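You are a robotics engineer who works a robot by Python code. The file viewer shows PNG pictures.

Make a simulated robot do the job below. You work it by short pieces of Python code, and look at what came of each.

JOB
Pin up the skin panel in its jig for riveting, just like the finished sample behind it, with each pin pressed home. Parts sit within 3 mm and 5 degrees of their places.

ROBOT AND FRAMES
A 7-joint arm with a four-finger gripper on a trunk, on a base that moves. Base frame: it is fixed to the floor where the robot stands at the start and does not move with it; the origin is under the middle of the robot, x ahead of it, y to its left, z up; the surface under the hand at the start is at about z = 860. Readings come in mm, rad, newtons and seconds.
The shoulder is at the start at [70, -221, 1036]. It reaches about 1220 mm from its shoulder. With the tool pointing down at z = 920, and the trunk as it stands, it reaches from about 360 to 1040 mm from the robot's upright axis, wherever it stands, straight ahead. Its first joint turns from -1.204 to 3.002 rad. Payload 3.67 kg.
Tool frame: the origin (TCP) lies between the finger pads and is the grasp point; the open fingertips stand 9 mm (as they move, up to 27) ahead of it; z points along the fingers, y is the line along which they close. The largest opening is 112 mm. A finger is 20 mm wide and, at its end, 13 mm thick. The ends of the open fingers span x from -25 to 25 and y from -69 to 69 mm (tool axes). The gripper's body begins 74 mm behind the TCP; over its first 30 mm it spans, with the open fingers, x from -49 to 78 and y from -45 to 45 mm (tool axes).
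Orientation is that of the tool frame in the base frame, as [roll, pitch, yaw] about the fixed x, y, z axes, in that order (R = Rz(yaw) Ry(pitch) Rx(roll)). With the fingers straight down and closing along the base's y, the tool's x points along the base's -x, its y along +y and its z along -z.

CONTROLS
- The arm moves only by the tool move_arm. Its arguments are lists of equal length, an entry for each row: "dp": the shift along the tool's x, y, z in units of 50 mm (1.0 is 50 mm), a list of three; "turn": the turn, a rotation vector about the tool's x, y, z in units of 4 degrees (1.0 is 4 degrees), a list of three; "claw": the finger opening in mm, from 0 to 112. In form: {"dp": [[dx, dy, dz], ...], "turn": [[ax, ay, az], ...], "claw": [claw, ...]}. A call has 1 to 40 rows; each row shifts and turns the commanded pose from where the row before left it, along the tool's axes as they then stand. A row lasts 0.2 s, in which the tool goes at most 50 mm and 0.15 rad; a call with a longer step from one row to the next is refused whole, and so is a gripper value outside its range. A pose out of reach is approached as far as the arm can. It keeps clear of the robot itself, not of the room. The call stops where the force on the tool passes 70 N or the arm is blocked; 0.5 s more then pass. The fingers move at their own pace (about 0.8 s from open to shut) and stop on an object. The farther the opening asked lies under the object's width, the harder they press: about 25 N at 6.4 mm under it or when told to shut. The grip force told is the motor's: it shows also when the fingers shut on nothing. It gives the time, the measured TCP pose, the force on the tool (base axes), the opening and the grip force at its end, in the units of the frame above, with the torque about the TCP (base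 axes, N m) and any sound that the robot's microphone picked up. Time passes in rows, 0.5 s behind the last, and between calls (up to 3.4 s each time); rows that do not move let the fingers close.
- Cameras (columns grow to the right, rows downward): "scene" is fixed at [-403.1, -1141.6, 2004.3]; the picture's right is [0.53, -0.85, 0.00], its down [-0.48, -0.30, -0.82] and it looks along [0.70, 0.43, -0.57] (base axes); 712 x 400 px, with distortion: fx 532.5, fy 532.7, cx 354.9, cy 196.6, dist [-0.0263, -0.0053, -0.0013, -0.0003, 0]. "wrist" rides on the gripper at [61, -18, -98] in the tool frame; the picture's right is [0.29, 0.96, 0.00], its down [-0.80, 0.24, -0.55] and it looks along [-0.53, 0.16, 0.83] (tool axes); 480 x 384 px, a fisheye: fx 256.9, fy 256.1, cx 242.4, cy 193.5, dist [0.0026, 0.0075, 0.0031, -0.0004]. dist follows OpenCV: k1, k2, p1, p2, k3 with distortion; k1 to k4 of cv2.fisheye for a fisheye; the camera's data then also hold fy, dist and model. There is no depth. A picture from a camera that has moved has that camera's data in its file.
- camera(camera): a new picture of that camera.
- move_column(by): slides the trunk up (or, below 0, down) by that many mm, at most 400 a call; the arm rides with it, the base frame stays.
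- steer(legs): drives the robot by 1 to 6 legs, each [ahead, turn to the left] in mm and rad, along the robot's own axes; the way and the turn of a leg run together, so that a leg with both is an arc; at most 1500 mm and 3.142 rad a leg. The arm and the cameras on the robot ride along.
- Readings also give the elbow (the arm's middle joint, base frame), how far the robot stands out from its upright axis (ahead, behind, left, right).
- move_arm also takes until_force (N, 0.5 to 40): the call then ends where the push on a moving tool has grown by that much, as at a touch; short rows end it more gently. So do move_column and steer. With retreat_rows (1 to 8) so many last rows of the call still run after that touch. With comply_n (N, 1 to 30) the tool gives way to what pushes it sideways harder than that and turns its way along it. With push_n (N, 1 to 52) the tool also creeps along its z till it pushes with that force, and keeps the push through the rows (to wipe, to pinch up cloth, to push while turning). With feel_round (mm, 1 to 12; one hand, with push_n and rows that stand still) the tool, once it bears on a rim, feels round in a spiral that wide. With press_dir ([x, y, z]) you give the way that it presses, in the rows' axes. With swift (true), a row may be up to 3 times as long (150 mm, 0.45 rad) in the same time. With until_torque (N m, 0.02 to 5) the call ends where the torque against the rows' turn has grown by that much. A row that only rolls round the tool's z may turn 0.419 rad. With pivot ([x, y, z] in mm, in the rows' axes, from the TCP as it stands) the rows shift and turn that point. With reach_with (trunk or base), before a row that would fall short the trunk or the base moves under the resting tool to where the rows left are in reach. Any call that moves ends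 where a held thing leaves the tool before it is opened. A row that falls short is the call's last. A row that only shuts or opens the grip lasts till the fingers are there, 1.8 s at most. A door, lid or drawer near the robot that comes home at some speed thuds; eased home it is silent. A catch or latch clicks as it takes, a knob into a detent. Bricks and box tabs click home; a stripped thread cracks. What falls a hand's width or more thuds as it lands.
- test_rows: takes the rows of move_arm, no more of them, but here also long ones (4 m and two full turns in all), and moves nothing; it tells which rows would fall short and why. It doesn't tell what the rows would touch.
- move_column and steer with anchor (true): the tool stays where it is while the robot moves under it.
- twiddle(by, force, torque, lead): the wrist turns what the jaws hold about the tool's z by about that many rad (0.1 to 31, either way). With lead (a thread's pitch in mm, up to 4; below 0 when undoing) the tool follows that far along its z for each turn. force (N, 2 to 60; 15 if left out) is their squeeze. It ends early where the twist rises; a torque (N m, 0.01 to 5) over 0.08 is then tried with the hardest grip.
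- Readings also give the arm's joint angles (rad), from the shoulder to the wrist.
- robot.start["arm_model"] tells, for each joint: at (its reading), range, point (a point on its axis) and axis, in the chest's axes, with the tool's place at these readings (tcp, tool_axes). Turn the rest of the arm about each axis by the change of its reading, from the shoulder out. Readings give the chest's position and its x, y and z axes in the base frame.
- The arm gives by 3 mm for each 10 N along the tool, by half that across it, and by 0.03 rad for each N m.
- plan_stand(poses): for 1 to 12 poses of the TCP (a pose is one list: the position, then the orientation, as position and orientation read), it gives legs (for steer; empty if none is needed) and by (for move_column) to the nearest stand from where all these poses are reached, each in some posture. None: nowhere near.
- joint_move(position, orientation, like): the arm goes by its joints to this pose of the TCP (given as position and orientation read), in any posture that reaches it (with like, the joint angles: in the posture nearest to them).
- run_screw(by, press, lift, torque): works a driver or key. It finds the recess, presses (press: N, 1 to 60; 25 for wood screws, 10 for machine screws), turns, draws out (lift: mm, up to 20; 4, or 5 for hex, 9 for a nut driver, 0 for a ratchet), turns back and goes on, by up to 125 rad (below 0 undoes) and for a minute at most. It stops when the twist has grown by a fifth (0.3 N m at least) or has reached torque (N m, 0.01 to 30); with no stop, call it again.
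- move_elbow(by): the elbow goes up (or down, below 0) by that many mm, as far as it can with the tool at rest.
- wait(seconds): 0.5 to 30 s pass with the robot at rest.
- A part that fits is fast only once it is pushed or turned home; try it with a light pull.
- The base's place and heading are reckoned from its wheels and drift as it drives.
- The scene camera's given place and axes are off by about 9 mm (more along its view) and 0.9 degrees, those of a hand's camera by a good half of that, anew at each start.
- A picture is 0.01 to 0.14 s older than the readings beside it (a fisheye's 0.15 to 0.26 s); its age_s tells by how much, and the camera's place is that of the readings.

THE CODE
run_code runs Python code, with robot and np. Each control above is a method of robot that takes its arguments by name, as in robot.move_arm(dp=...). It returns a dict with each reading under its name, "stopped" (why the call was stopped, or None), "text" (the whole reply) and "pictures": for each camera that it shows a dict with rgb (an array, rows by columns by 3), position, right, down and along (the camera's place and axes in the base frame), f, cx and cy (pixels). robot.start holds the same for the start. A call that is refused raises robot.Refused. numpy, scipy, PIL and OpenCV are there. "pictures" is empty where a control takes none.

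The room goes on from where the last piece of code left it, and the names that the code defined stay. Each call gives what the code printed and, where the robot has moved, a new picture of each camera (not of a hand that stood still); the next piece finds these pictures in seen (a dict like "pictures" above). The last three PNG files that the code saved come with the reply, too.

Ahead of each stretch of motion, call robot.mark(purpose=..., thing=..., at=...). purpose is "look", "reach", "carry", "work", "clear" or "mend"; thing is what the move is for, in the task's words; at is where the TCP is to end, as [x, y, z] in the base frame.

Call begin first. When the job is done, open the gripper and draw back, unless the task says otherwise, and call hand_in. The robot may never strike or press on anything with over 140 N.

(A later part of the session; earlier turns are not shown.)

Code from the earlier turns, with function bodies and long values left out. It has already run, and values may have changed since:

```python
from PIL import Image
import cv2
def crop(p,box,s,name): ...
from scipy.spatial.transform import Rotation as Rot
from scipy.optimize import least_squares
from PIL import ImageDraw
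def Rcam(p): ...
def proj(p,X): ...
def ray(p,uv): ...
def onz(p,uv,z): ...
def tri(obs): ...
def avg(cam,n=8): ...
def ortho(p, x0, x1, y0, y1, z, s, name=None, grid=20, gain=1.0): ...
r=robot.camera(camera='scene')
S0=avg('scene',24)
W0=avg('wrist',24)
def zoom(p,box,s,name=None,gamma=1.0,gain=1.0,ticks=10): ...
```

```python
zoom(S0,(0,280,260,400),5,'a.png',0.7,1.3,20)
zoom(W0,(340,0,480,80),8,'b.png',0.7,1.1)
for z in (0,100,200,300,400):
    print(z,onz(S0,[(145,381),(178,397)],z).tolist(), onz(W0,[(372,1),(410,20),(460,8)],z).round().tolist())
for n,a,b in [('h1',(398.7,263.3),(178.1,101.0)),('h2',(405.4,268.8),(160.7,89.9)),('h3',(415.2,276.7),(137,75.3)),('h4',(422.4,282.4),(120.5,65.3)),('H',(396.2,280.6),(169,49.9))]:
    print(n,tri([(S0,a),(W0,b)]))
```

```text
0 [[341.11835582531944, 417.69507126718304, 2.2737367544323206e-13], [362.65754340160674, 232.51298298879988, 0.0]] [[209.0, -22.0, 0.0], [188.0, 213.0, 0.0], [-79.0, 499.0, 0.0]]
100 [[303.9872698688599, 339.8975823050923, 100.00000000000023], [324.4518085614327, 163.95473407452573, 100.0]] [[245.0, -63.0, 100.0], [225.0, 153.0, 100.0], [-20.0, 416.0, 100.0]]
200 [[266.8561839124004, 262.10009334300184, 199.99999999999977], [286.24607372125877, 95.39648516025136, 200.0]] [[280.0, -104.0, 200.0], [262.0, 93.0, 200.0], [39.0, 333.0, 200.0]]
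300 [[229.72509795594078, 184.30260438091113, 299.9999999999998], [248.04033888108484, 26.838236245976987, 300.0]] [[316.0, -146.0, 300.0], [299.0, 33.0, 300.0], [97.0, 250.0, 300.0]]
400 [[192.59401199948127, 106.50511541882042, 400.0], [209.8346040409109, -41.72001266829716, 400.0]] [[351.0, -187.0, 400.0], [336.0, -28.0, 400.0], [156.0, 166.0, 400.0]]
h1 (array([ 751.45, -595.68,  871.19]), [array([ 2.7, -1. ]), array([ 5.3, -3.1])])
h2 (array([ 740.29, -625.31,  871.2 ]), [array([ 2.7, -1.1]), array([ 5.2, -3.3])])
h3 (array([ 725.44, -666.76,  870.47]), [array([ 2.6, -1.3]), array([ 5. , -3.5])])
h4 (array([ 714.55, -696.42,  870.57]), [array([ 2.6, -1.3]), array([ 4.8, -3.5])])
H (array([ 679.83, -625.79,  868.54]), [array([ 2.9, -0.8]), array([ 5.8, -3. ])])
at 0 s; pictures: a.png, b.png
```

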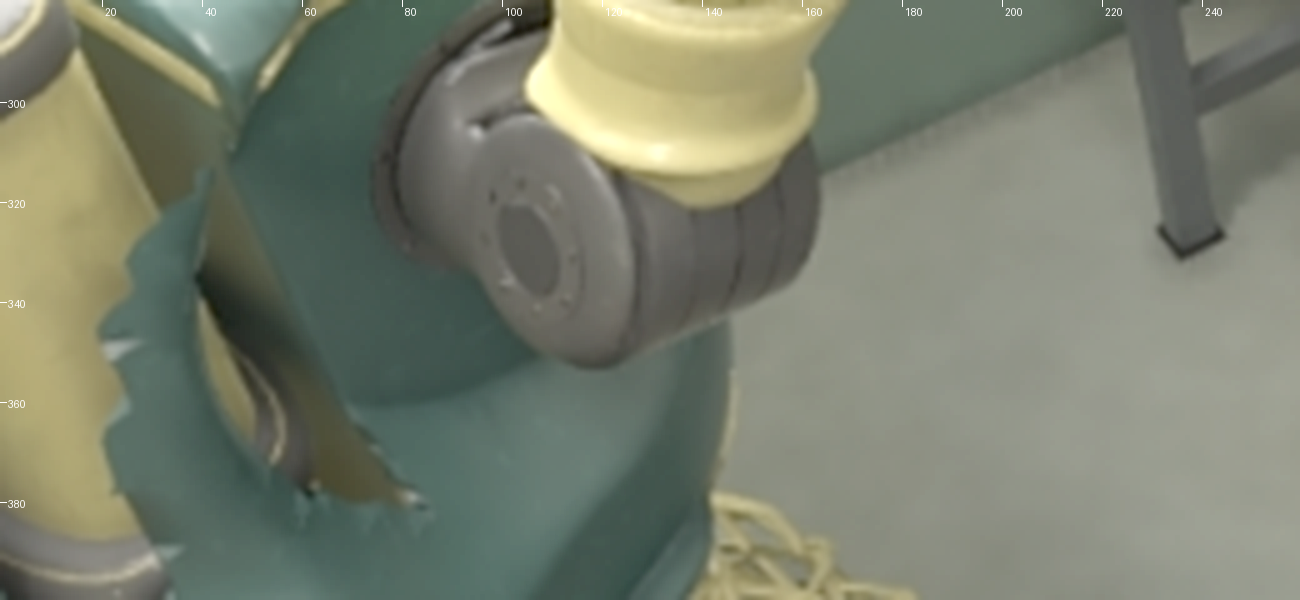

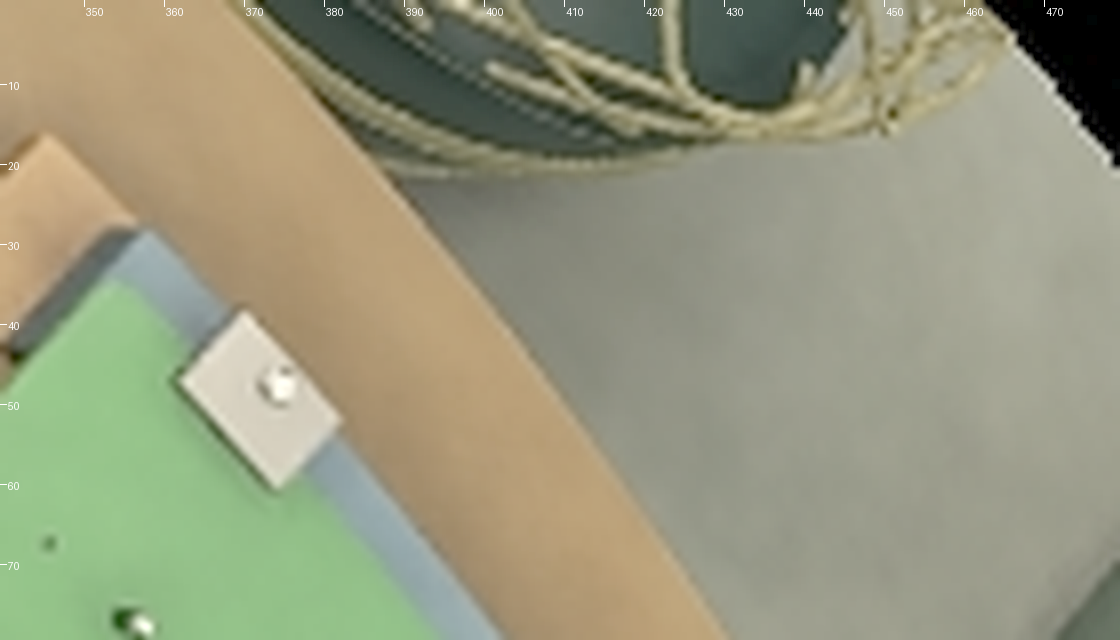

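```python
AM=robot.start['arm_model']
q0=np.array(AM['at']); PT=np.array(AM['point']); AX=np.array(AM['axis']); AX/=np.linalg.norm(AX,axis=1)[:,None]
RNG=np.array(AM['range'])
def fk(q,full=False):
    R=np.eye(3); t=np.zeros(3); pts=[]
    for i in range(7):
        pts.append(R@PT[i]+t)
        Ri=Rot.from_rotvec(AX[i]*(q[i]-q0[i])).as_matrix()
        t=t+R@(PT[i]-Ri@PT[i]); R=R@Ri
    p=R@np.array(AM['tcp'])+t; Rt=R@np.array(AM['tool_axes']).T
    return (p,Rt,np.array(pts)) if full else (p,Rt)
def ik(p,R,stand=(0,0,0,1036),q=None):
    Rb=Rot.from_euler('z',stand[2]).as_matrix()
    pl=Rb.T@(np.array(p)-[stand[0],stand[1],stand[3]]); Rl=Rb.T@R
    qi=q0.copy() if q is None else np.clip(q,RNG[:,0]+.03,RNG[:,1]-.03)
    def f(q):
        a,b=fk(q); return np.r_[a-pl,300*Rot.from_matrix(b@Rl.T).as_rotvec(),0.5*(q-qi)]
    s=least_squares(f,qi,bounds=(RNG[:,0]+.02,RNG[:,1]-.02))
    return s.x,np.linalg.norm(s.fun[:6])
def Rdown(az,pitch=0,roll=0):
    # az (deg): heading that the hand camera faces (tool -x); pitch: fingers lean towards that heading
    return Rot.from_euler('z',az,degrees=True).as_matrix()@Rot.from_euler('y',-pitch,degrees=True).as_matrix()@Rot.from_euler('x',roll,degrees=True).as_matrix()@np.diag([-1.,1,-1])
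K={'farstr70':([1235,-75,890],70),'farstr-110':([1235,-75,890],-110),'jigN70':([665,-255,920],70),'jigN-110':([665,-255,920],-110),'pinL':([722,-150,940],-20),'pinL70':([722,-150,940],70),'rack':([515,-640,920],-20),'dbl':([660,-640,890],-20),'frame':([930,-675,900],-25)}
for st in [(220,0,0,1036),(220,20,0.17,1036),(190,30,0.35,1036),(170,40,0.5,1036)]:
    print(st, 'gap to edge',592-(0.94*st[0]-0.34*st[1]))
    for k,(p,az) in K.items():
        q,e=ik(p,Rdown(az),st); print('  ',k,q,round(e,1))
for n,a,b in [('standFR',(402,230),(201.5,195.5)),('jigFR',(312,280),(345,17)),('jigBR',(370.5,250),(246.5,129)),('tableBR',(549,271),(8,171)),('skinhole',(306.3,227),(383.3,157))]:
    print(n,tri([(S0,a),(W0,b)]))
print(onz(S0,[(430.5,208),(402,230),(343,187)],860))
print(proj(S0,[[1090,-540,z] for z in (860,950,1000,1050)]))
```

```text
(220, 0, 0, 1036) gap to edge 385.20000000000005
   farstr70 [ 2.01 -0.16  0.01  0.74  0.06 -1.27 -1.09] 0.0
   farstr-110 [ 1.98 -0.31 -0.42  0.74  0.52 -1.31  1.89] 0.0
   jigN70 [ 2.95  0.65  0.22  2.49 -0.97 -0.86 -0.33] 0.0
   jigN-110 [ 2.92 -0.38 -0.29  2.49  0.73 -0.67  1.09] 0.0
   pinL [ 2.95 -0.05  0.15  2.35  0.03 -0.59  0.48] 0.0
   pinL70 [ 2.92  0.11  0.23  2.35 -0.27 -0.62 -0.79] 0.0
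   rack [ 2.95  0.23 -1.08  2.28  0.12 -0.58 -0.85] 0.0
   dbl [ 2.83  0.34 -0.79  2.09 -0.01 -0.6  -0.49] 0.0
   frame [ 2.45  0.36 -0.53  1.48  0.12 -0.91 -0.26] 0.0
(220, 20, 0.17, 1036) gap to edge 392.0
   farstr70 [ 2.12  0.05 -0.01  0.97 -0.01 -1.15 -1.09] 0.0
   farstr-110 [ 2.05 -0.19 -0.52  0.97  0.58 -1.22  1.77] 0.0
   jigN70 [ 2.95 -0.11 -0.45  2.49  0.33 -0.59 -1.76] 23.1
   jigN-110 [ 2.95 -0.11 -0.45  2.49  0.33 -0.59  1.38] 23.1
   pinL [ 2.95 -0.32 -0.25  2.43  0.59 -0.68 -0.16] 0.0
   pinL70 [ 2.95 -0.32 -0.25  2.43  0.59 -0.68 -1.73] 0.0
   rack [ 2.95  0.28 -1.37  2.24  0.24 -0.61 -1.06] 0.0
   dbl [ 2.94  0.41 -1.06  2.08 -0.03 -0.6  -0.56] 0.0
   frame [ 2.56  0.51 -0.73  1.5   0.08 -0.9  -0.3 ] 0.0
(190, 30, 0.35, 1036) gap to edge 423.6
   farstr70 [ 2.16  0.24 -0.1   1.01 -0.05 -1.13 -1.11] 0.0
   farstr-110 [ 2.06 -0.01 -0.61  1.01  0.58 -1.2   1.73] 0.0
   jigN70 [ 2.95 -0.03 -0.7   2.49  0.27 -0.57 -1.79] 20.8
   jigN-110 [ 2.95 -0.03 -0.7   2.49  0.27 -0.57  1.35] 20.8
   pinL [ 2.93 -0.17 -0.45  2.45  0.42 -0.62 -0.07] 0.0
   pinL70 [ 2.95 -0.14 -0.43  2.45  0.37 -0.6  -1.59] 0.0
   rack [ 2.95  0.35 -1.6   2.18  0.34 -0.65 -1.18] 0.0
   dbl [ 2.95  0.46 -1.31  2.03  0.13 -0.63 -0.74] 0.0
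   frame [ 2.67  0.64 -0.93  1.45  0.06 -0.92 -0.32] 0.0
(170, 40, 0.5, 1036) gap to edge 445.8
   farstr70 [ 2.22  0.41 -0.19  1.05 -0.1  -1.11 -1.12] 0.0
   farstr-110 [ 2.09  0.15 -0.7   1.05  0.57 -1.18  1.68] 0.0
   jigN70 [ 2.95  0.02 -0.94  2.49  0.27 -0.56 -1.88] 16.4
   jigN-110 [ 2.95  0.03 -0.94  2.49  0.27 -0.56  1.26] 16.4
   pinL [ 2.92 -0.1  -0.67  2.46  0.38 -0.6  -0.11] 0.0
   pinL70 [ 2.95 -0.07 -0.65  2.46  0.31 -0.59 -1.61] 0.0
   rack [ 2.95  0.44 -1.81  2.11  0.46 -0.71 -1.31] 0.0
   dbl [ 2.95  0.51 -1.53  1.97  0.28 -0.68 -0.91] 0.0
   frame [ 2.79  0.74 -1.14  1.39  0.07 -0.95 -0.36] 0.0
standFR (array([ 900.12, -527.04,  879.02]), [array([ 2.1, -1.3]), array([ 3.6, -3.3])])
jigFR (array([ 553.91, -396.36,  849.23]), [array([2.2, 1.1]), array([5. , 0.6])])
jigBR (array([ 772.85, -481.44,  856.5 ]), [array([ 3.1, -0.3]), array([ 6.2, -1.9])])
tableBR (array([  991.59, -1004.82,   851.45]), [array([ 1. , -1.7]), array([ 1.2, -2.3])])
skinhole (array([ 746.52, -230.86,  860.21]), [array([1.2, 1.2]), array([2.7, 1.6])])
[[1081.83 -542.13  860.  ]
 [ 911.72 -514.08  860.  ]
 [1028.6  -194.86  860.  ]]
[[430.93 206.71]
 [432.98 186.3 ]
 [434.17 174.47]
 [435.39 162.28]]
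at 0 s; pictures: none, as the robot has not moved
```

```python
from scipy.spatial.transform import Slerp
LAST=dict(robot.start); LOG=[]
def pose(r=None):
    r=r or LAST
    return np.array(r['position'],float),Rot.from_euler('xyz',r['orientation']).as_matrix()
CLAW=[112.]
def mkrows(wps,step=40,rstep=0.12,claw=None,start=None,ease=True,rnd=25):
    # wps: list of (p,R or None[,claw]); corners are rounded
    p0,R0=start or pose()
    ps=[p0];Rs=[R0];cs=[CLAW[0]]
    for w in wps:
        ps.append(np.array(w[0],float)); Rs.append(Rs[-1] if w[1] is None else w[1]); cs.append(w[2] if len(w)>2 else (cs[-1] if claw is None else claw))
    L=[max(np.linalg.norm(ps[i+1]-ps[i])/step,Rot.from_matrix(Rs[i].T@Rs[i+1]).magnitude()/rstep,1e-3) for i in range(len(wps))]
    T=np.r_[0,np.cumsum(L)]; sl=Slerp(T,Rot.from_matrix(np.array(Rs))); ps=np.array(ps)
    n=int(np.ceil(T[-1]+(1.0 if ease and T[-1]>1 else 0)))
    w=np.ones(n)
    if ease and n>2: w[0]=w[-1]=0.5
    ts=np.minimum(np.cumsum(w)/w.sum()*T[-1],T[-1])
    def P(t): return np.array([np.interp(t,T,ps[:,k]) for k in range(3)])
    dp=[];tu=[];cl=[];p,R=p0,R0
    for t in ts:
        h=min(rnd/step,t,T[-1]-t)
        pn=np.mean([P(t+a*h) for a in (-1,-.5,0,.5,1)],0); Rn=sl(t).as_matrix()
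        dp.append((R.T@(pn-p)/50).tolist()); tu.append((np.degrees(Rot.from_matrix(R.T@Rn).as_rotvec())/4).tolist())
        cl.append(float(np.interp(t,T,cs))); p,R=pn,Rn
    return dict(dp=dp,turn=tu,claw=cl)
def rep(r):
    global LAST
    LAST=r; LOG.append({k:v for k,v in r.items() if k!='pictures'})
    extra=[l for l in r['text'].split('\n') if not l.startswith(('t:','position','orientation','force:','ft_torque','width','grip_force','joint angles','elbow','trunk','robot x','stands','chest'))]
    print('t',r['t'],'p',r['position'],'o',r['orientation'],'F',r['force'],'T',r['ft_torque'],'w',r['width'],'g',r['grip_force'],'stop',r['stopped'],'\n  q',r['joint angles'],extra)
    return r
def go(wps,step=40,rstep=0.12,claw=None,hold=0,start=None,ease=True,rnd=25,**kw):
    rows=mkrows(wps,step,rstep,claw,start,ease,rnd)
    for i in range(hold):
        rows['dp'].append([0,0,0]);rows['turn'].append([0,0,0]);rows['claw'].append(rows['claw'][-1])
    assert len(rows['dp'])<=40,len(rows['dp'])
    r=robot.move_arm(**rows,**kw); CLAW[0]=rows['claw'][-1]
    return rep(r)
def test(wps,**kw):
    rows=mkrows(wps,**kw); print(len(rows['dp']),robot.test_rows(**rows)['text'])
V={}
def snap(name,n=8):
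    robot.camera(camera='wrist')
    p=avg('wrist',n); p['tcp'],p['Rt']=pose(); p['q']=LAST['joint angles']; p['width']=LAST['width']; V[name]=p; return p
W0['tcp'],W0['Rt']=pose(); V['start']=W0
CT=np.array([61,-18,-98.]); 
Rl=Rdown(-22,27); pl=np.array([645,-335,1075])-Rl@CT; print(pl)
RC=W0['Rt'].T@Rcam(W0); print(W0['Rt'].T@(W0['position']-W0['tcp']),RC)
def fakecam(p,R):
    c=dict(W0); M=R@RC; c.update(position=np.array(p)+R@CT,right=M[:,0],down=M[:,1],along=M[:,2]); return c
print(proj(fakecam(pl,Rl),[[725,-305,895],[1040,-370,930],[1120,-400,1000],[690,-630,872],[750,-595,872]]))
test([(pl,Rl)])
robot.mark(purpose='look',thing='finished sample',at=pl.tolist())
go([(pl,Rl)])
W1=snap('look1'); S1=avg('scene',16)
zoom(W1,(0,0,480,384),3,'a.png',ticks=20)
zoom(W1,(120,140,350,310),6,'b.png')
zoom(S1,(290,125,450,240),8,'c.png',0.85,1.3)
```

```text
[ 743.39 -355.34 1015.37]
[ 61.11 -17.31 -96.97] [[ 0.29 -0.8  -0.53]
 [ 0.96  0.24  0.16]
 [-0.   -0.55  0.83]]
[[330.2   37.65]
 [262.17 240.96]
 [244.24 289.38]
 [ 19.42  51.69]
 [ 60.59  82.9 ]]
7 every row is in reach
t 1.9 p [743.1, -353.9, 1014.0] o [-3.14, 0.475, 2.754] F [-0.3, -0.5, 1.5] T [0.03, 0.04, 0.0] w 112.0 g 0.0 stop None 
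  q [2.759, -0.117, -0.283, 1.976, 0.311, -0.37, -0.052] ["joints allow a turn about the tool's z of: [0.873, -4.189]"]
at 2 s; pictures: scene, wrist, a.png, b.png, c.png
```

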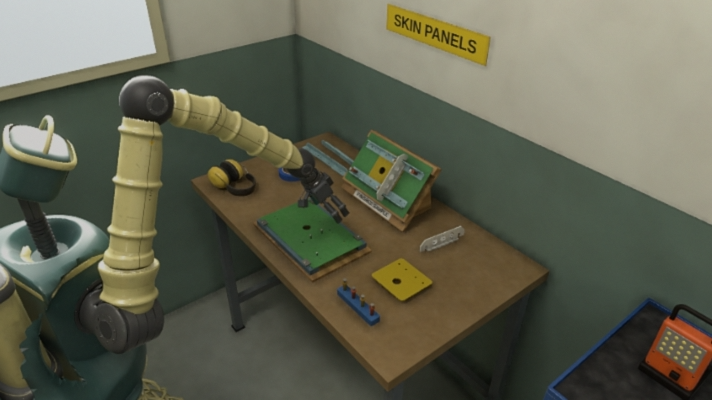

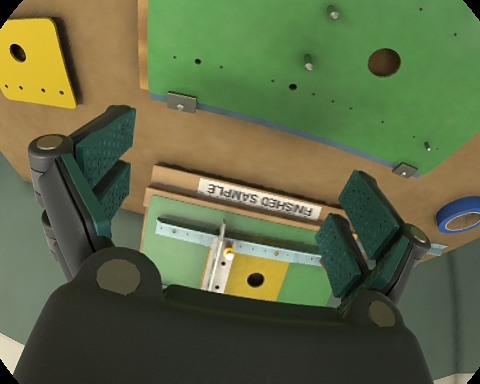

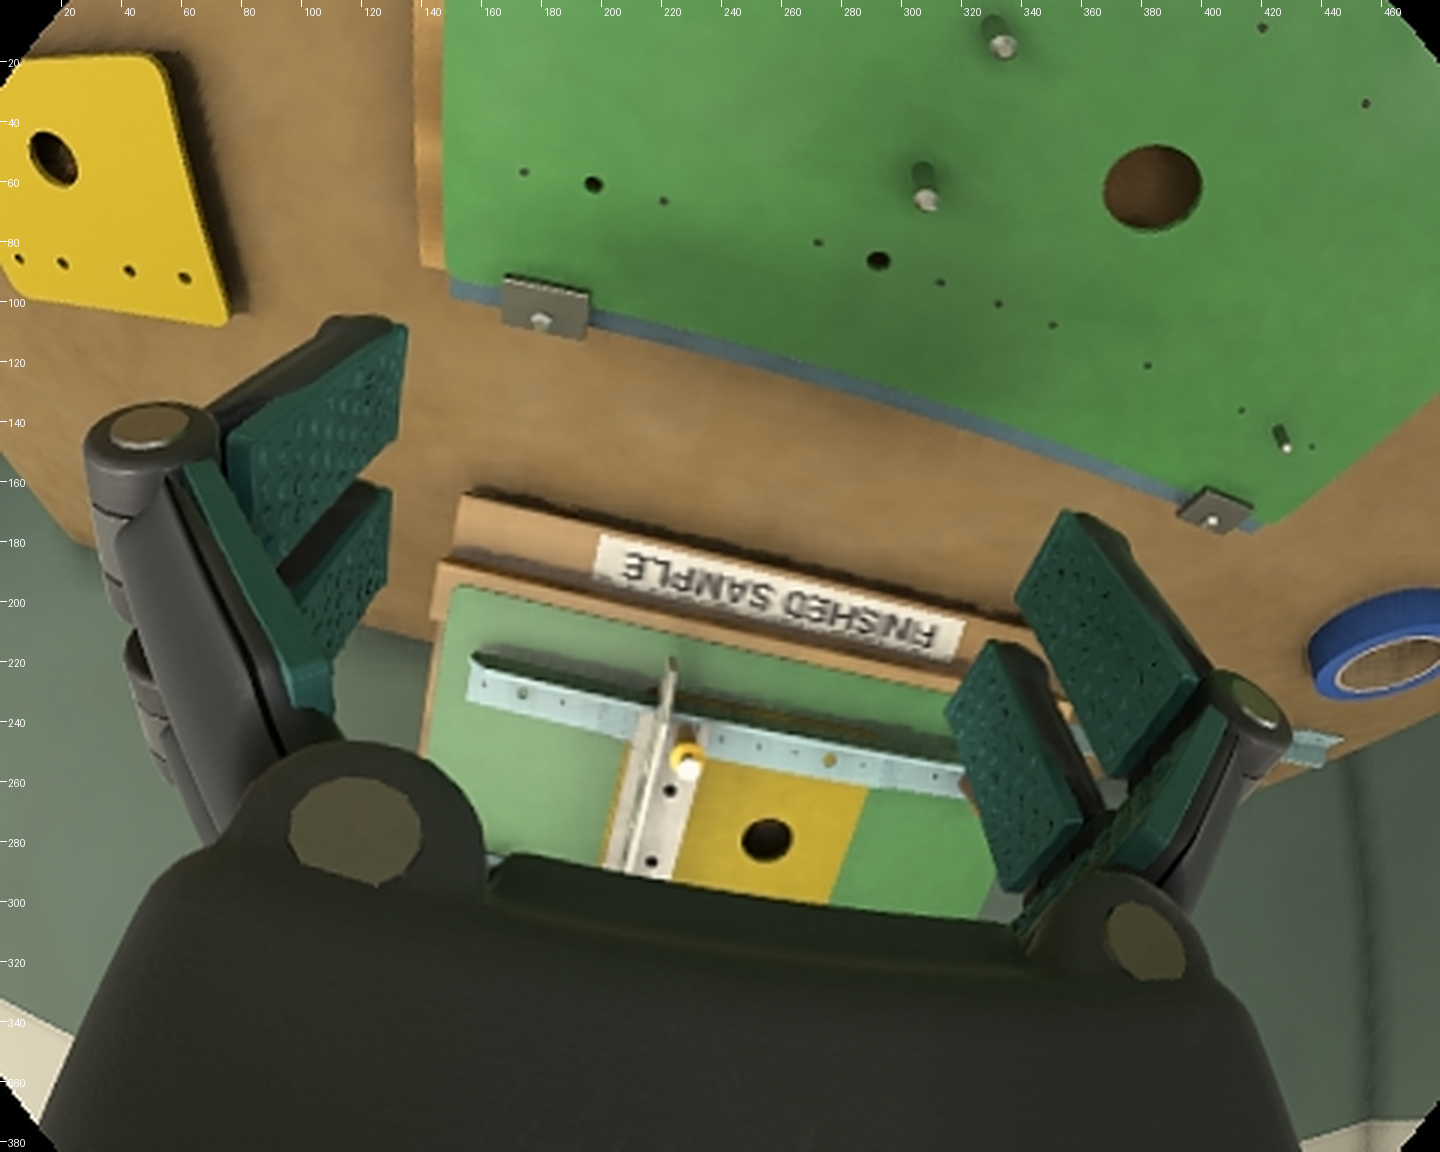

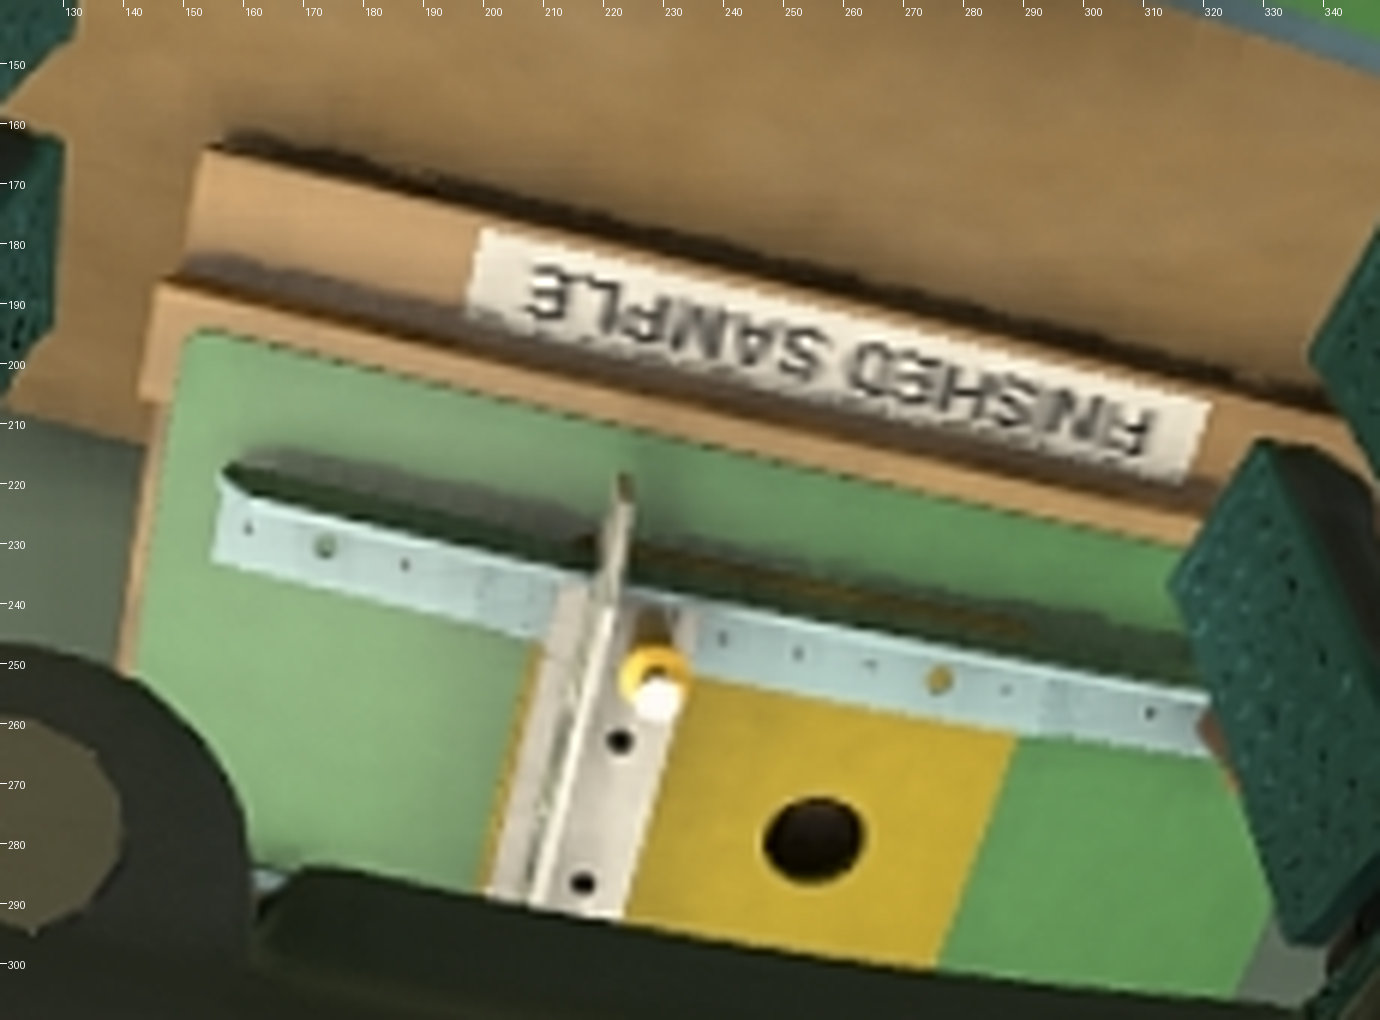

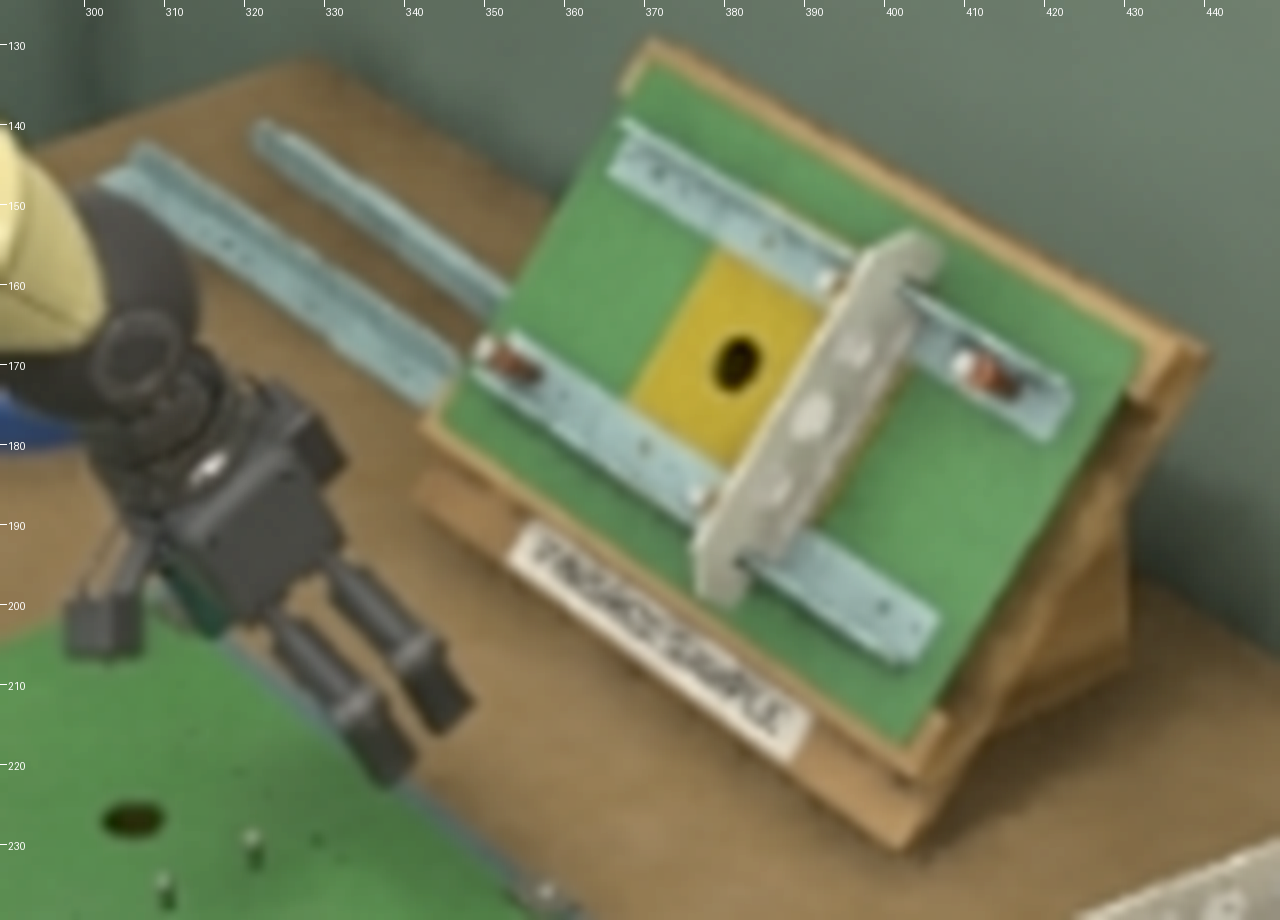

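```python
from scipy import ndimage as ndi
def blob(p,uv,r=5,dark=True):
    g=p['rgb'].astype(float)@[.3,.55,.15]
    u,v=uv
    for it in range(3):
        s=4; n=int(r*s); xs=np.arange(-n,n+1)/s
        U,Vv=np.meshgrid(u+xs,v+xs)
        a=ndi.map_coordinates(g,[Vv,U],order=1,mode='nearest'); rr=np.hypot(U-u,Vv-v)
        if not dark: a=-a
        bg=np.median(a[(rr>r*.8)&(rr<=r)]); d=(bg-a)*(rr<=r); m=d.max()
        w=np.clip((d-0.25*m)/(0.4*m),0,1)
        lab,_=ndi.label(w>0); w=w*(lab==lab.flat[d.argmax()])
        u,v=(w*U).sum()/w.sum(),(w*Vv).sum()/w.sum()
    return np.array([u,v])
OBS={}
def add(view,name,uv,r=5,dark=True):
    uv=blob(V[view],uv,r,dark) if r else np.array(uv,float)
    OBS.setdefault(name,{})[view]=uv; return uv
for n,a,b,ra,rb in [('d1',(178,101),(61,92),4,4),('d2',(160.7,90),(42.7,89.7),4,4),('d3',(137,75),(20.5,87),4,4),('d4',(120.5,65),(6,85.7),4,3),('dH',(169,50),(17.3,52.5),13,14),
   ('jFR',(306.3,129),(197.5,61),4,6),('jFM',(341.3,159.6),(292.3,86.3),4,7),('jH',(383.3,157),(383.7,62),11,22),('s1',(296.6,121),(174.3,57),3,4),('s2',(315.6,137),(220.7,66.5),3,4),('s3',(334.3,153.3),(272.3,80.5),3,4),('s4',(348.6,166),(313,93.7),2.5,4),('s5',(404.6,135.3),(420.3,8.7),3,4),('s6',(414,148.3),(454.7,34),3,4)]:
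    a=add('start',n,a,ra); b=add('look1',n,b,rb)
    print(n,a,b,tri([(W0,a),(W1,b)]))
print(add('start','jNM',(386.8,113),4),add('start','jNL',(428.3,168.6),3))
zoom(W1,(280,0,360,100),12,'a.png')
zoom(W0,(335,65,400,170),11,'b.png')
zoom(W1,(0,10,100,120),11,'c.png',0.6)
```

```text
d1 [178.14 101.15] [61.16 92.2 ] (array([ 759.9 , -601.69,  872.79]), [array([-0. ,  1.4]), array([-0.8, -1.3])])
d2 [160.66  89.99] [42.77 89.85] (array([ 748.66, -631.47,  873.12]), [array([-0. ,  1.3]), array([-0.8, -1.2])])
d3 [137.03  75.35] [20.48 87.28] (array([ 733.47, -672.51,  873.22]), [array([-0.1,  1.2]), array([-0.7, -1. ])])
d4 [120.5   65.34] [ 5.95 85.78] (array([ 722.3 , -702.04,  873.6 ]), [array([-0.1,  1.1]), array([-0.6, -0.9])])
dH [168.89  49.72] [17.32 52.39] (array([ 687.08, -632.25,  872.25]), [array([-0.2,  1.3]), array([-0.8, -1.2])])
jFR [306.35 129.16] [197.42  61.03] (array([ 742.88, -408.58,  889.84]), [array([0.1, 1.5]), array([-1.2, -2.3])])
jFM [341.46 159.64] [292.42  86.43] (array([ 770.18, -332.64,  891.6 ]), [array([0.3, 1.3]), array([-1.3, -2.3])])
jH [383.67 157.09] [384.23  62.28] (array([ 739.06, -261.37,  893.42]), [array([0.4, 1.1]), array([-1.2, -2.3])])
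s1 [296.71 121.22] [174.25  56.91] (array([ 736.04, -427.25,  890.24]), [array([0. , 1.5]), array([-1.2, -2.3])])
s2 [315.53 137.1 ] [220.77  66.64] (array([ 749.89, -390.04,  890.26]), [array([0.1, 1.5]), array([-1.2, -2.4])])
s3 [334.33 153.41] [272.25  80.47] (array([ 764.56, -349.19,  891.12]), [array([0.3, 1.4]), array([-1.3, -2.5])])
s4 [348.59 166.25] [313.07  93.71] (array([ 776.49, -315.15,  892.45]), [array([0.4, 1.2]), array([-1.3, -2.2])])
s5 [404.67 135.52] [420.34   8.8 ] (array([ 690.19, -243.57,  893.57]), [array([0.2, 1.3]), array([-1. , -2.9])])
s6 [414.11 148.23] [454.79  34.11] (array([ 701.65, -213.07,  897.18]), [array([0.5, 1.2]), array([-1.5, -2.8])])
[386.87 112.93] [428.38 168.57]
at 2 s; pictures: a.png, b.png, c.png
```

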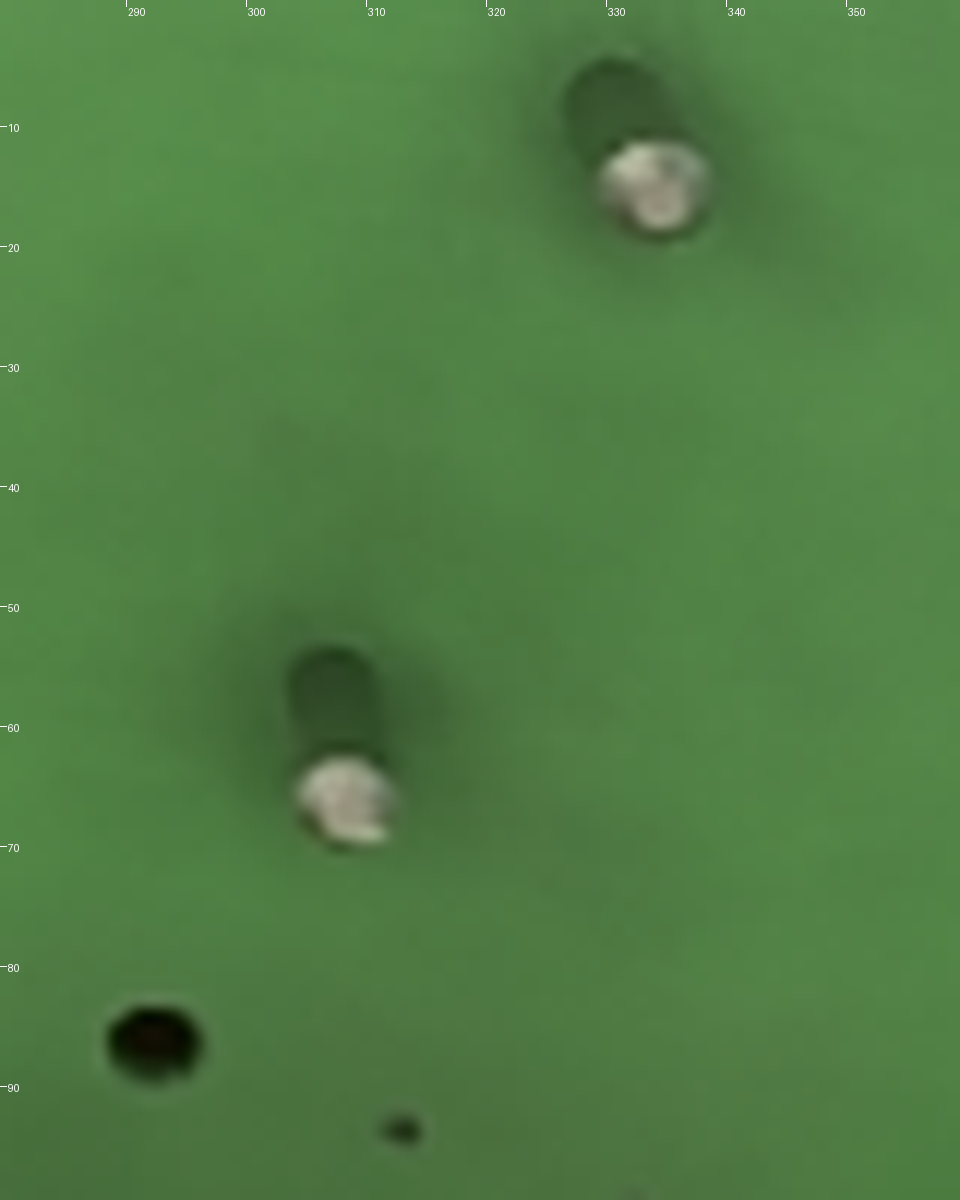

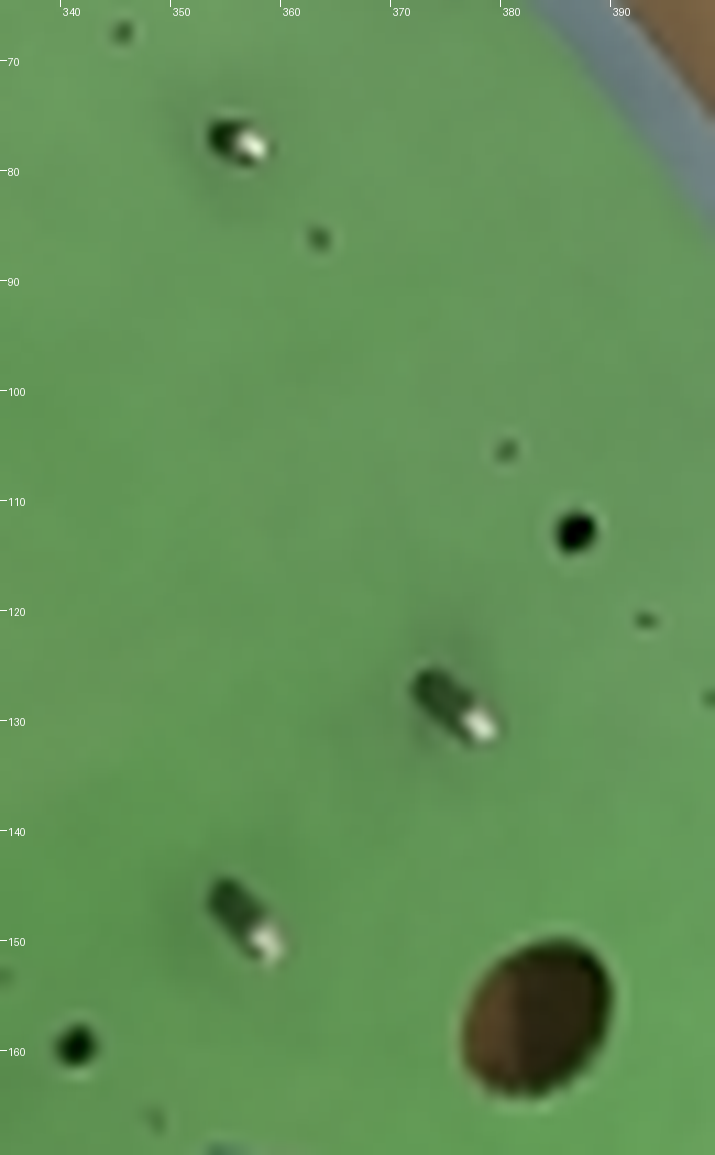

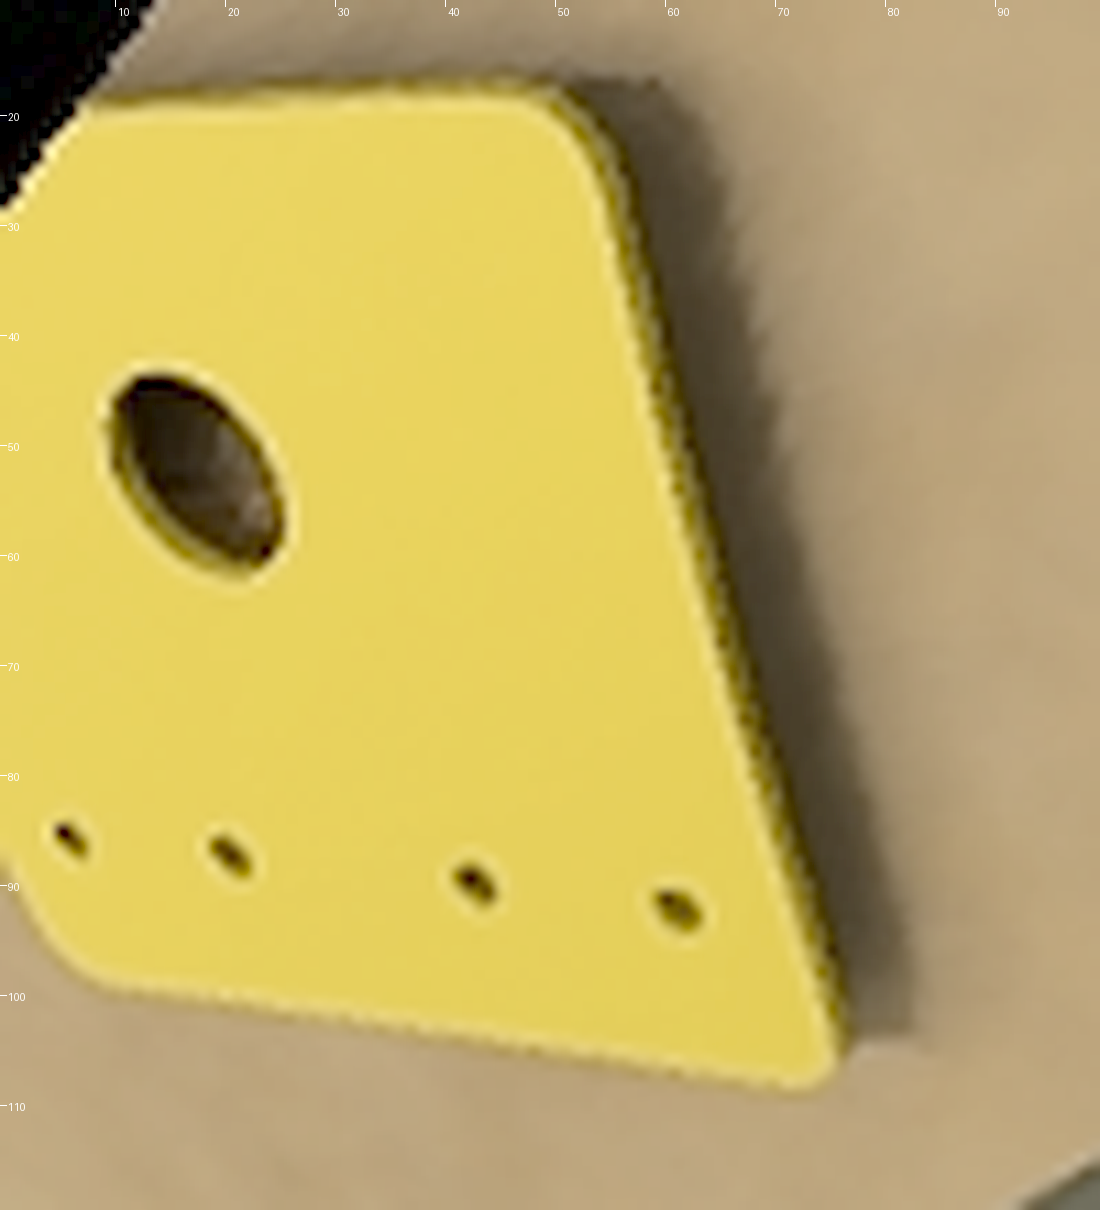

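```python
def yellow_contours(p,s=4):
    a=cv2.resize(p['rgb'],None,fx=s,fy=s,interpolation=cv2.INTER_CUBIC).astype(float)
    y=(a[...,0]+a[...,1])/2-a[...,2]
    m=((y>100)&(a[...,0]>a[...,1])&(a[...,1]>0.75*a[...,0])).astype(np.uint8)
    cs,h=cv2.findContours(m,cv2.RETR_CCOMP,cv2.CHAIN_APPROX_NONE)
    cs=sorted(cs,key=lambda c:-cv2.contourArea(c))
    return [(c[:,0,:]+.5)/s-.5 for c in cs]
cs=yellow_contours(W0)
for c in cs[:5]:
    X=onz(W0,c,873)[:,:2].astype(np.float32)
    print(len(c),cv2.minAreaRect(X),cv2.fitEllipse(X))
ortho(W0,600,810,-750,-530,873,5,'a.png',10)
zoom(W1,(60,90,160,240),8,'b.png',0.7,1.2)
zoom(W1,(300,160,430,310),8,'c.png',0.7,1.2)
# finger corners in the tool frame
def toolray(uv):
    c=fakecam(np.zeros(3),np.eye(3)); return c['position'],ray(c,uv)
for uv,y in [((135,108),-56),((131.5,145),-56),((130,162.5),-56),((128.5,193),-56),((355,170),56),((338,198.5),56),((329.5,213),56),((314.5,236.5),56),((81,146),-56),((397,226),56),((370,257),56)]:
    o,r=toolray(uv); r=r[0]; print(uv,o+r*(y-o[1])/r[1])
```

```text
1174 ((704.083251953125, -639.5969848632812), (142.73768615722656, 129.20547485351562), 69.59649658203125) ((703.9549560546875, -639.4357299804688), (149.3608856201172, 166.7662811279297), 160.0218963623047)
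344 ((1156.0113525390625, -308.6197509765625), (104.28221130371094, 66.88597106933594), 88.42009735107422) ((1160.5897216796875, -319.4002685546875), (59.73584747314453, 123.43053436279297), 164.37991333007812)
220 ((685.3308715820312, -632.3867797851562), (28.556116104125977, 28.08466911315918), 76.7723388671875) ((685.3758544921875, -632.2308959960938), (28.052000045776367, 28.32862663269043), 147.5126190185547)
122 ((915.9017944335938, 280.9527587890625), (125.84779357910156, 19.748640060424805), 78.02980041503906) ((915.3139038085938, 282.92425537109375), (20.044963836669922, 134.6364288330078), 167.3258514404297)
50 ((757.730224609375, -602.1097412109375), (7.016208171844482, 6.638227462768555), 57.16898727416992) ((757.6405639648438, -602.0877075195312), (6.870156288146973, 7.227270126342773), 9.041255950927734)
(135, 108) [ 23.27 -56.     8.22]
(131.5, 145) [  4.29 -56.     9.12]
(130, 162.5) [ -5.4  -56.     9.03]
(128.5, 193) [-24.56 -56.     9.36]
(355, 170) [20.97 56.   13.92]
(338, 198.5) [ 1.24 56.   14.84]
(329.5, 213) [-9.46 56.   14.84]
(314.5, 236.5) [-29.3   56.    15.46]
(81, 146) [ 24.73 -56.   -37.13]
(397, 226) [ 22.16  56.   -32.93]
(370, 257) [  3.07  56.   -31.56]
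at 2 s; pictures: a.png, b.png, c.png
```

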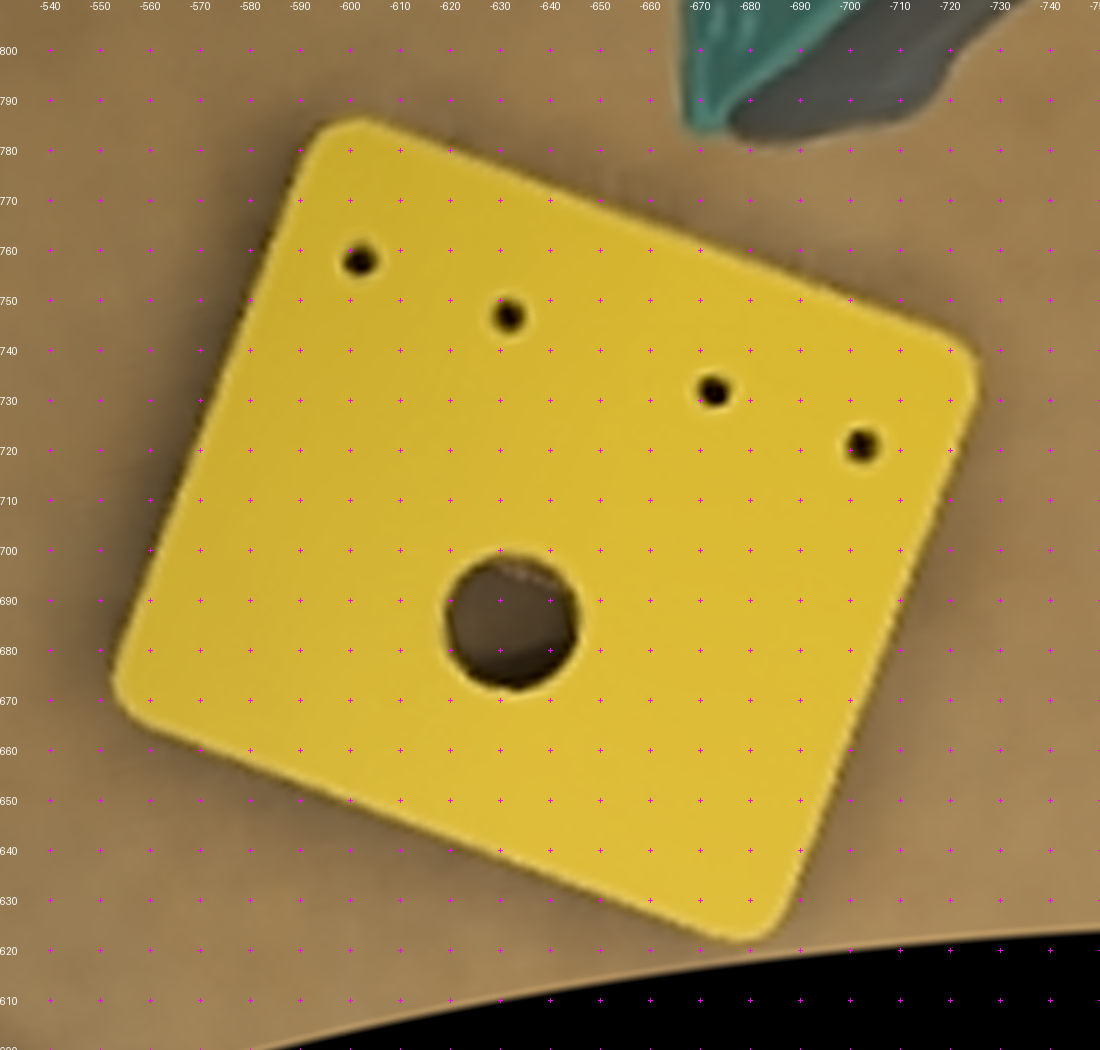

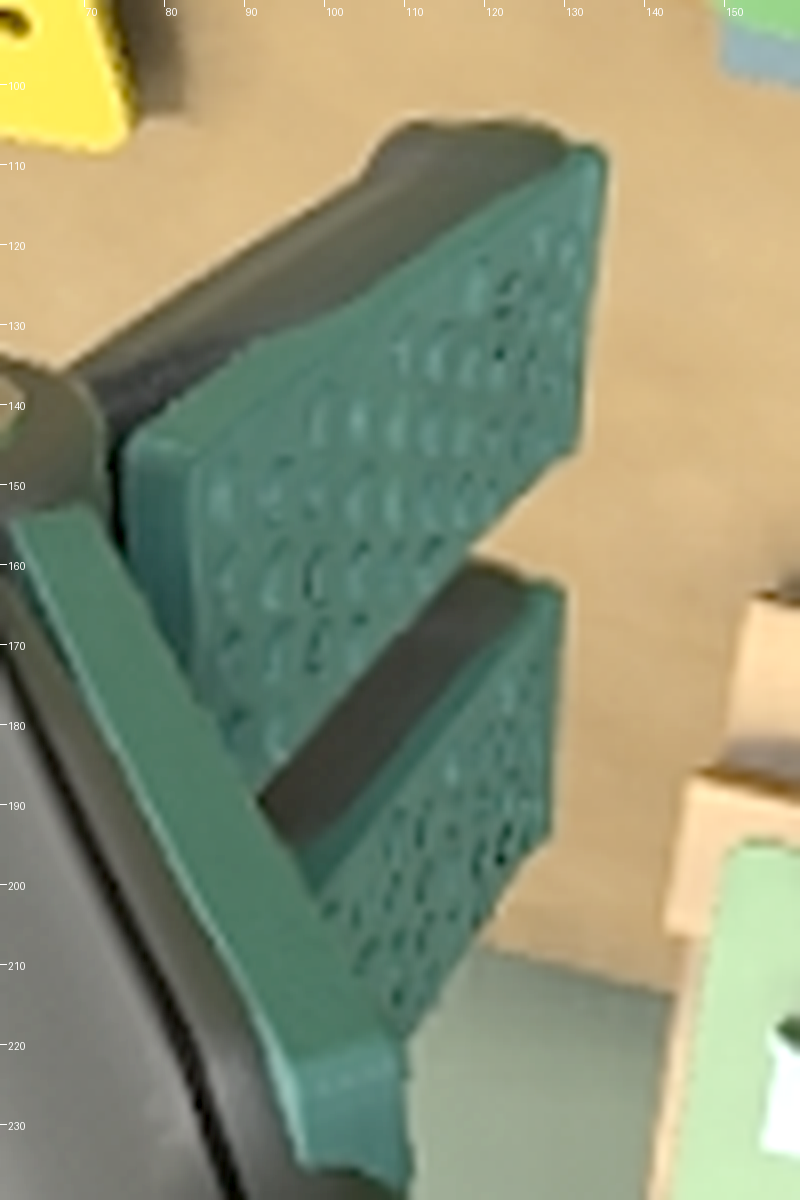

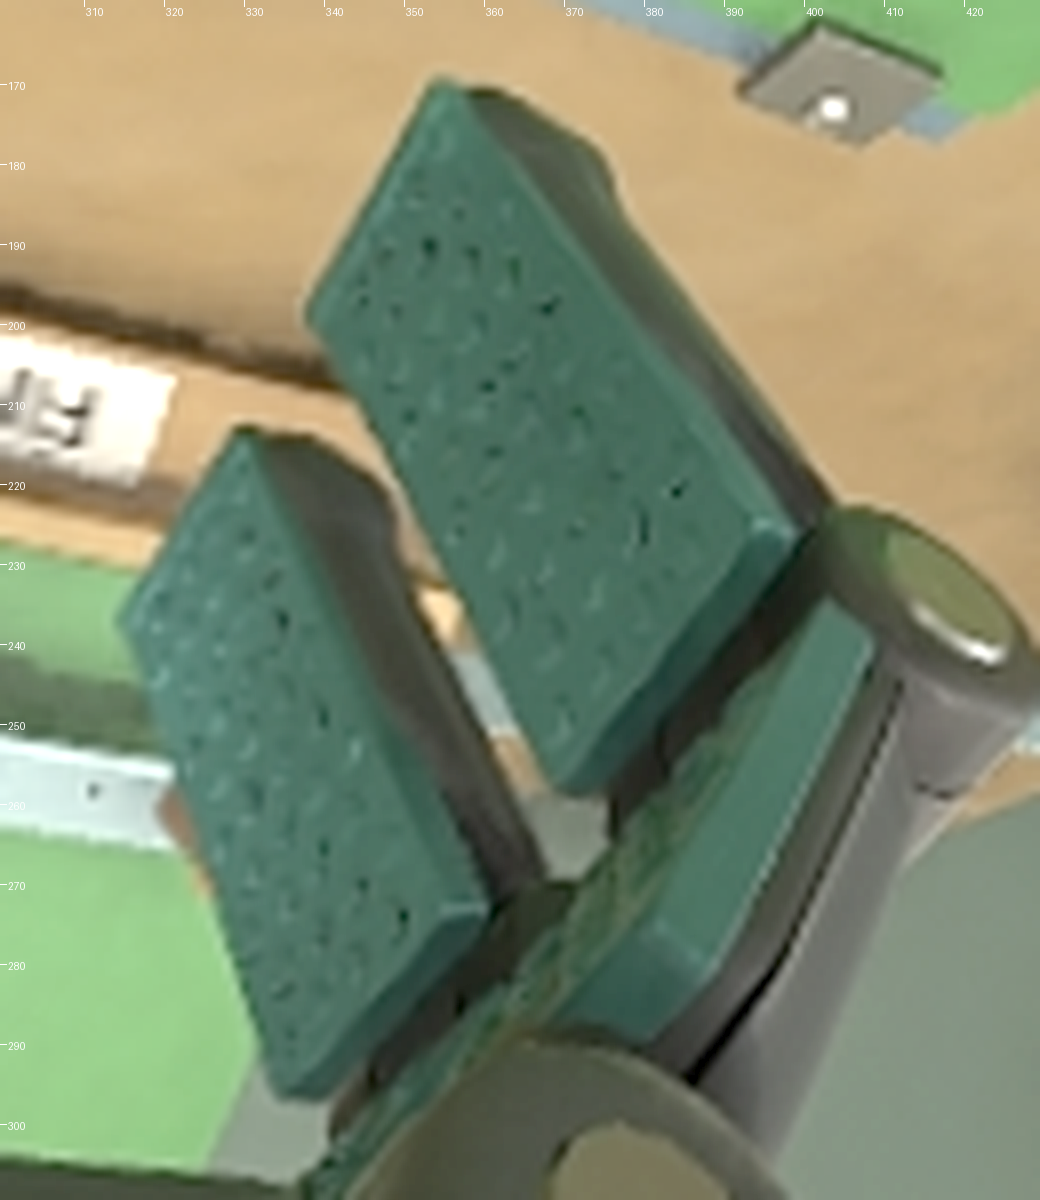

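```python
for k,p in V.items():
    print(k,p['Rt'].T@(p['position']-p['tcp']),np.degrees(Rot.from_matrix(RC.T@p['Rt'].T@Rcam(p)).as_rotvec()),p['position'],p['tcp'])
print(LAST['pictures']['wrist']['position'],seen['wrist']['position'],robot.start['pictures']['wrist']['position'])
print(LAST['text'])
Rc=np.array(LAST['chest axes']).T
a,b=fk(LAST['joint angles']); print(Rc@a+LAST['chest position'],Rot.from_matrix(Rc@b).as_euler('xyz').round(4).tolist())
```

```text
start [ 61.11 -17.31 -96.97] [-0. -0.  0.] [ 650.9 -535.5 1244.6] [ 712.1 -518.1 1147.7]
look1 [ 61.09 -18.01 -97.17] [ 0.03  0.05 -0.22] [ 644.9 -333.1 1072.5] [ 743.1 -353.9 1014. ]
Traceback (most recent call last):
  File "code10", line 4, in <module>
    print(LAST['pictures']['wrist']['position'],seen['wrist']['position'],robot.start['pictures']['wrist']['position'])
          ~~~~~~~~~~~~~~~~^^^^^^^^^
KeyError: 'wrist'
at 2 s; pictures: none, as the robot has not moved
```

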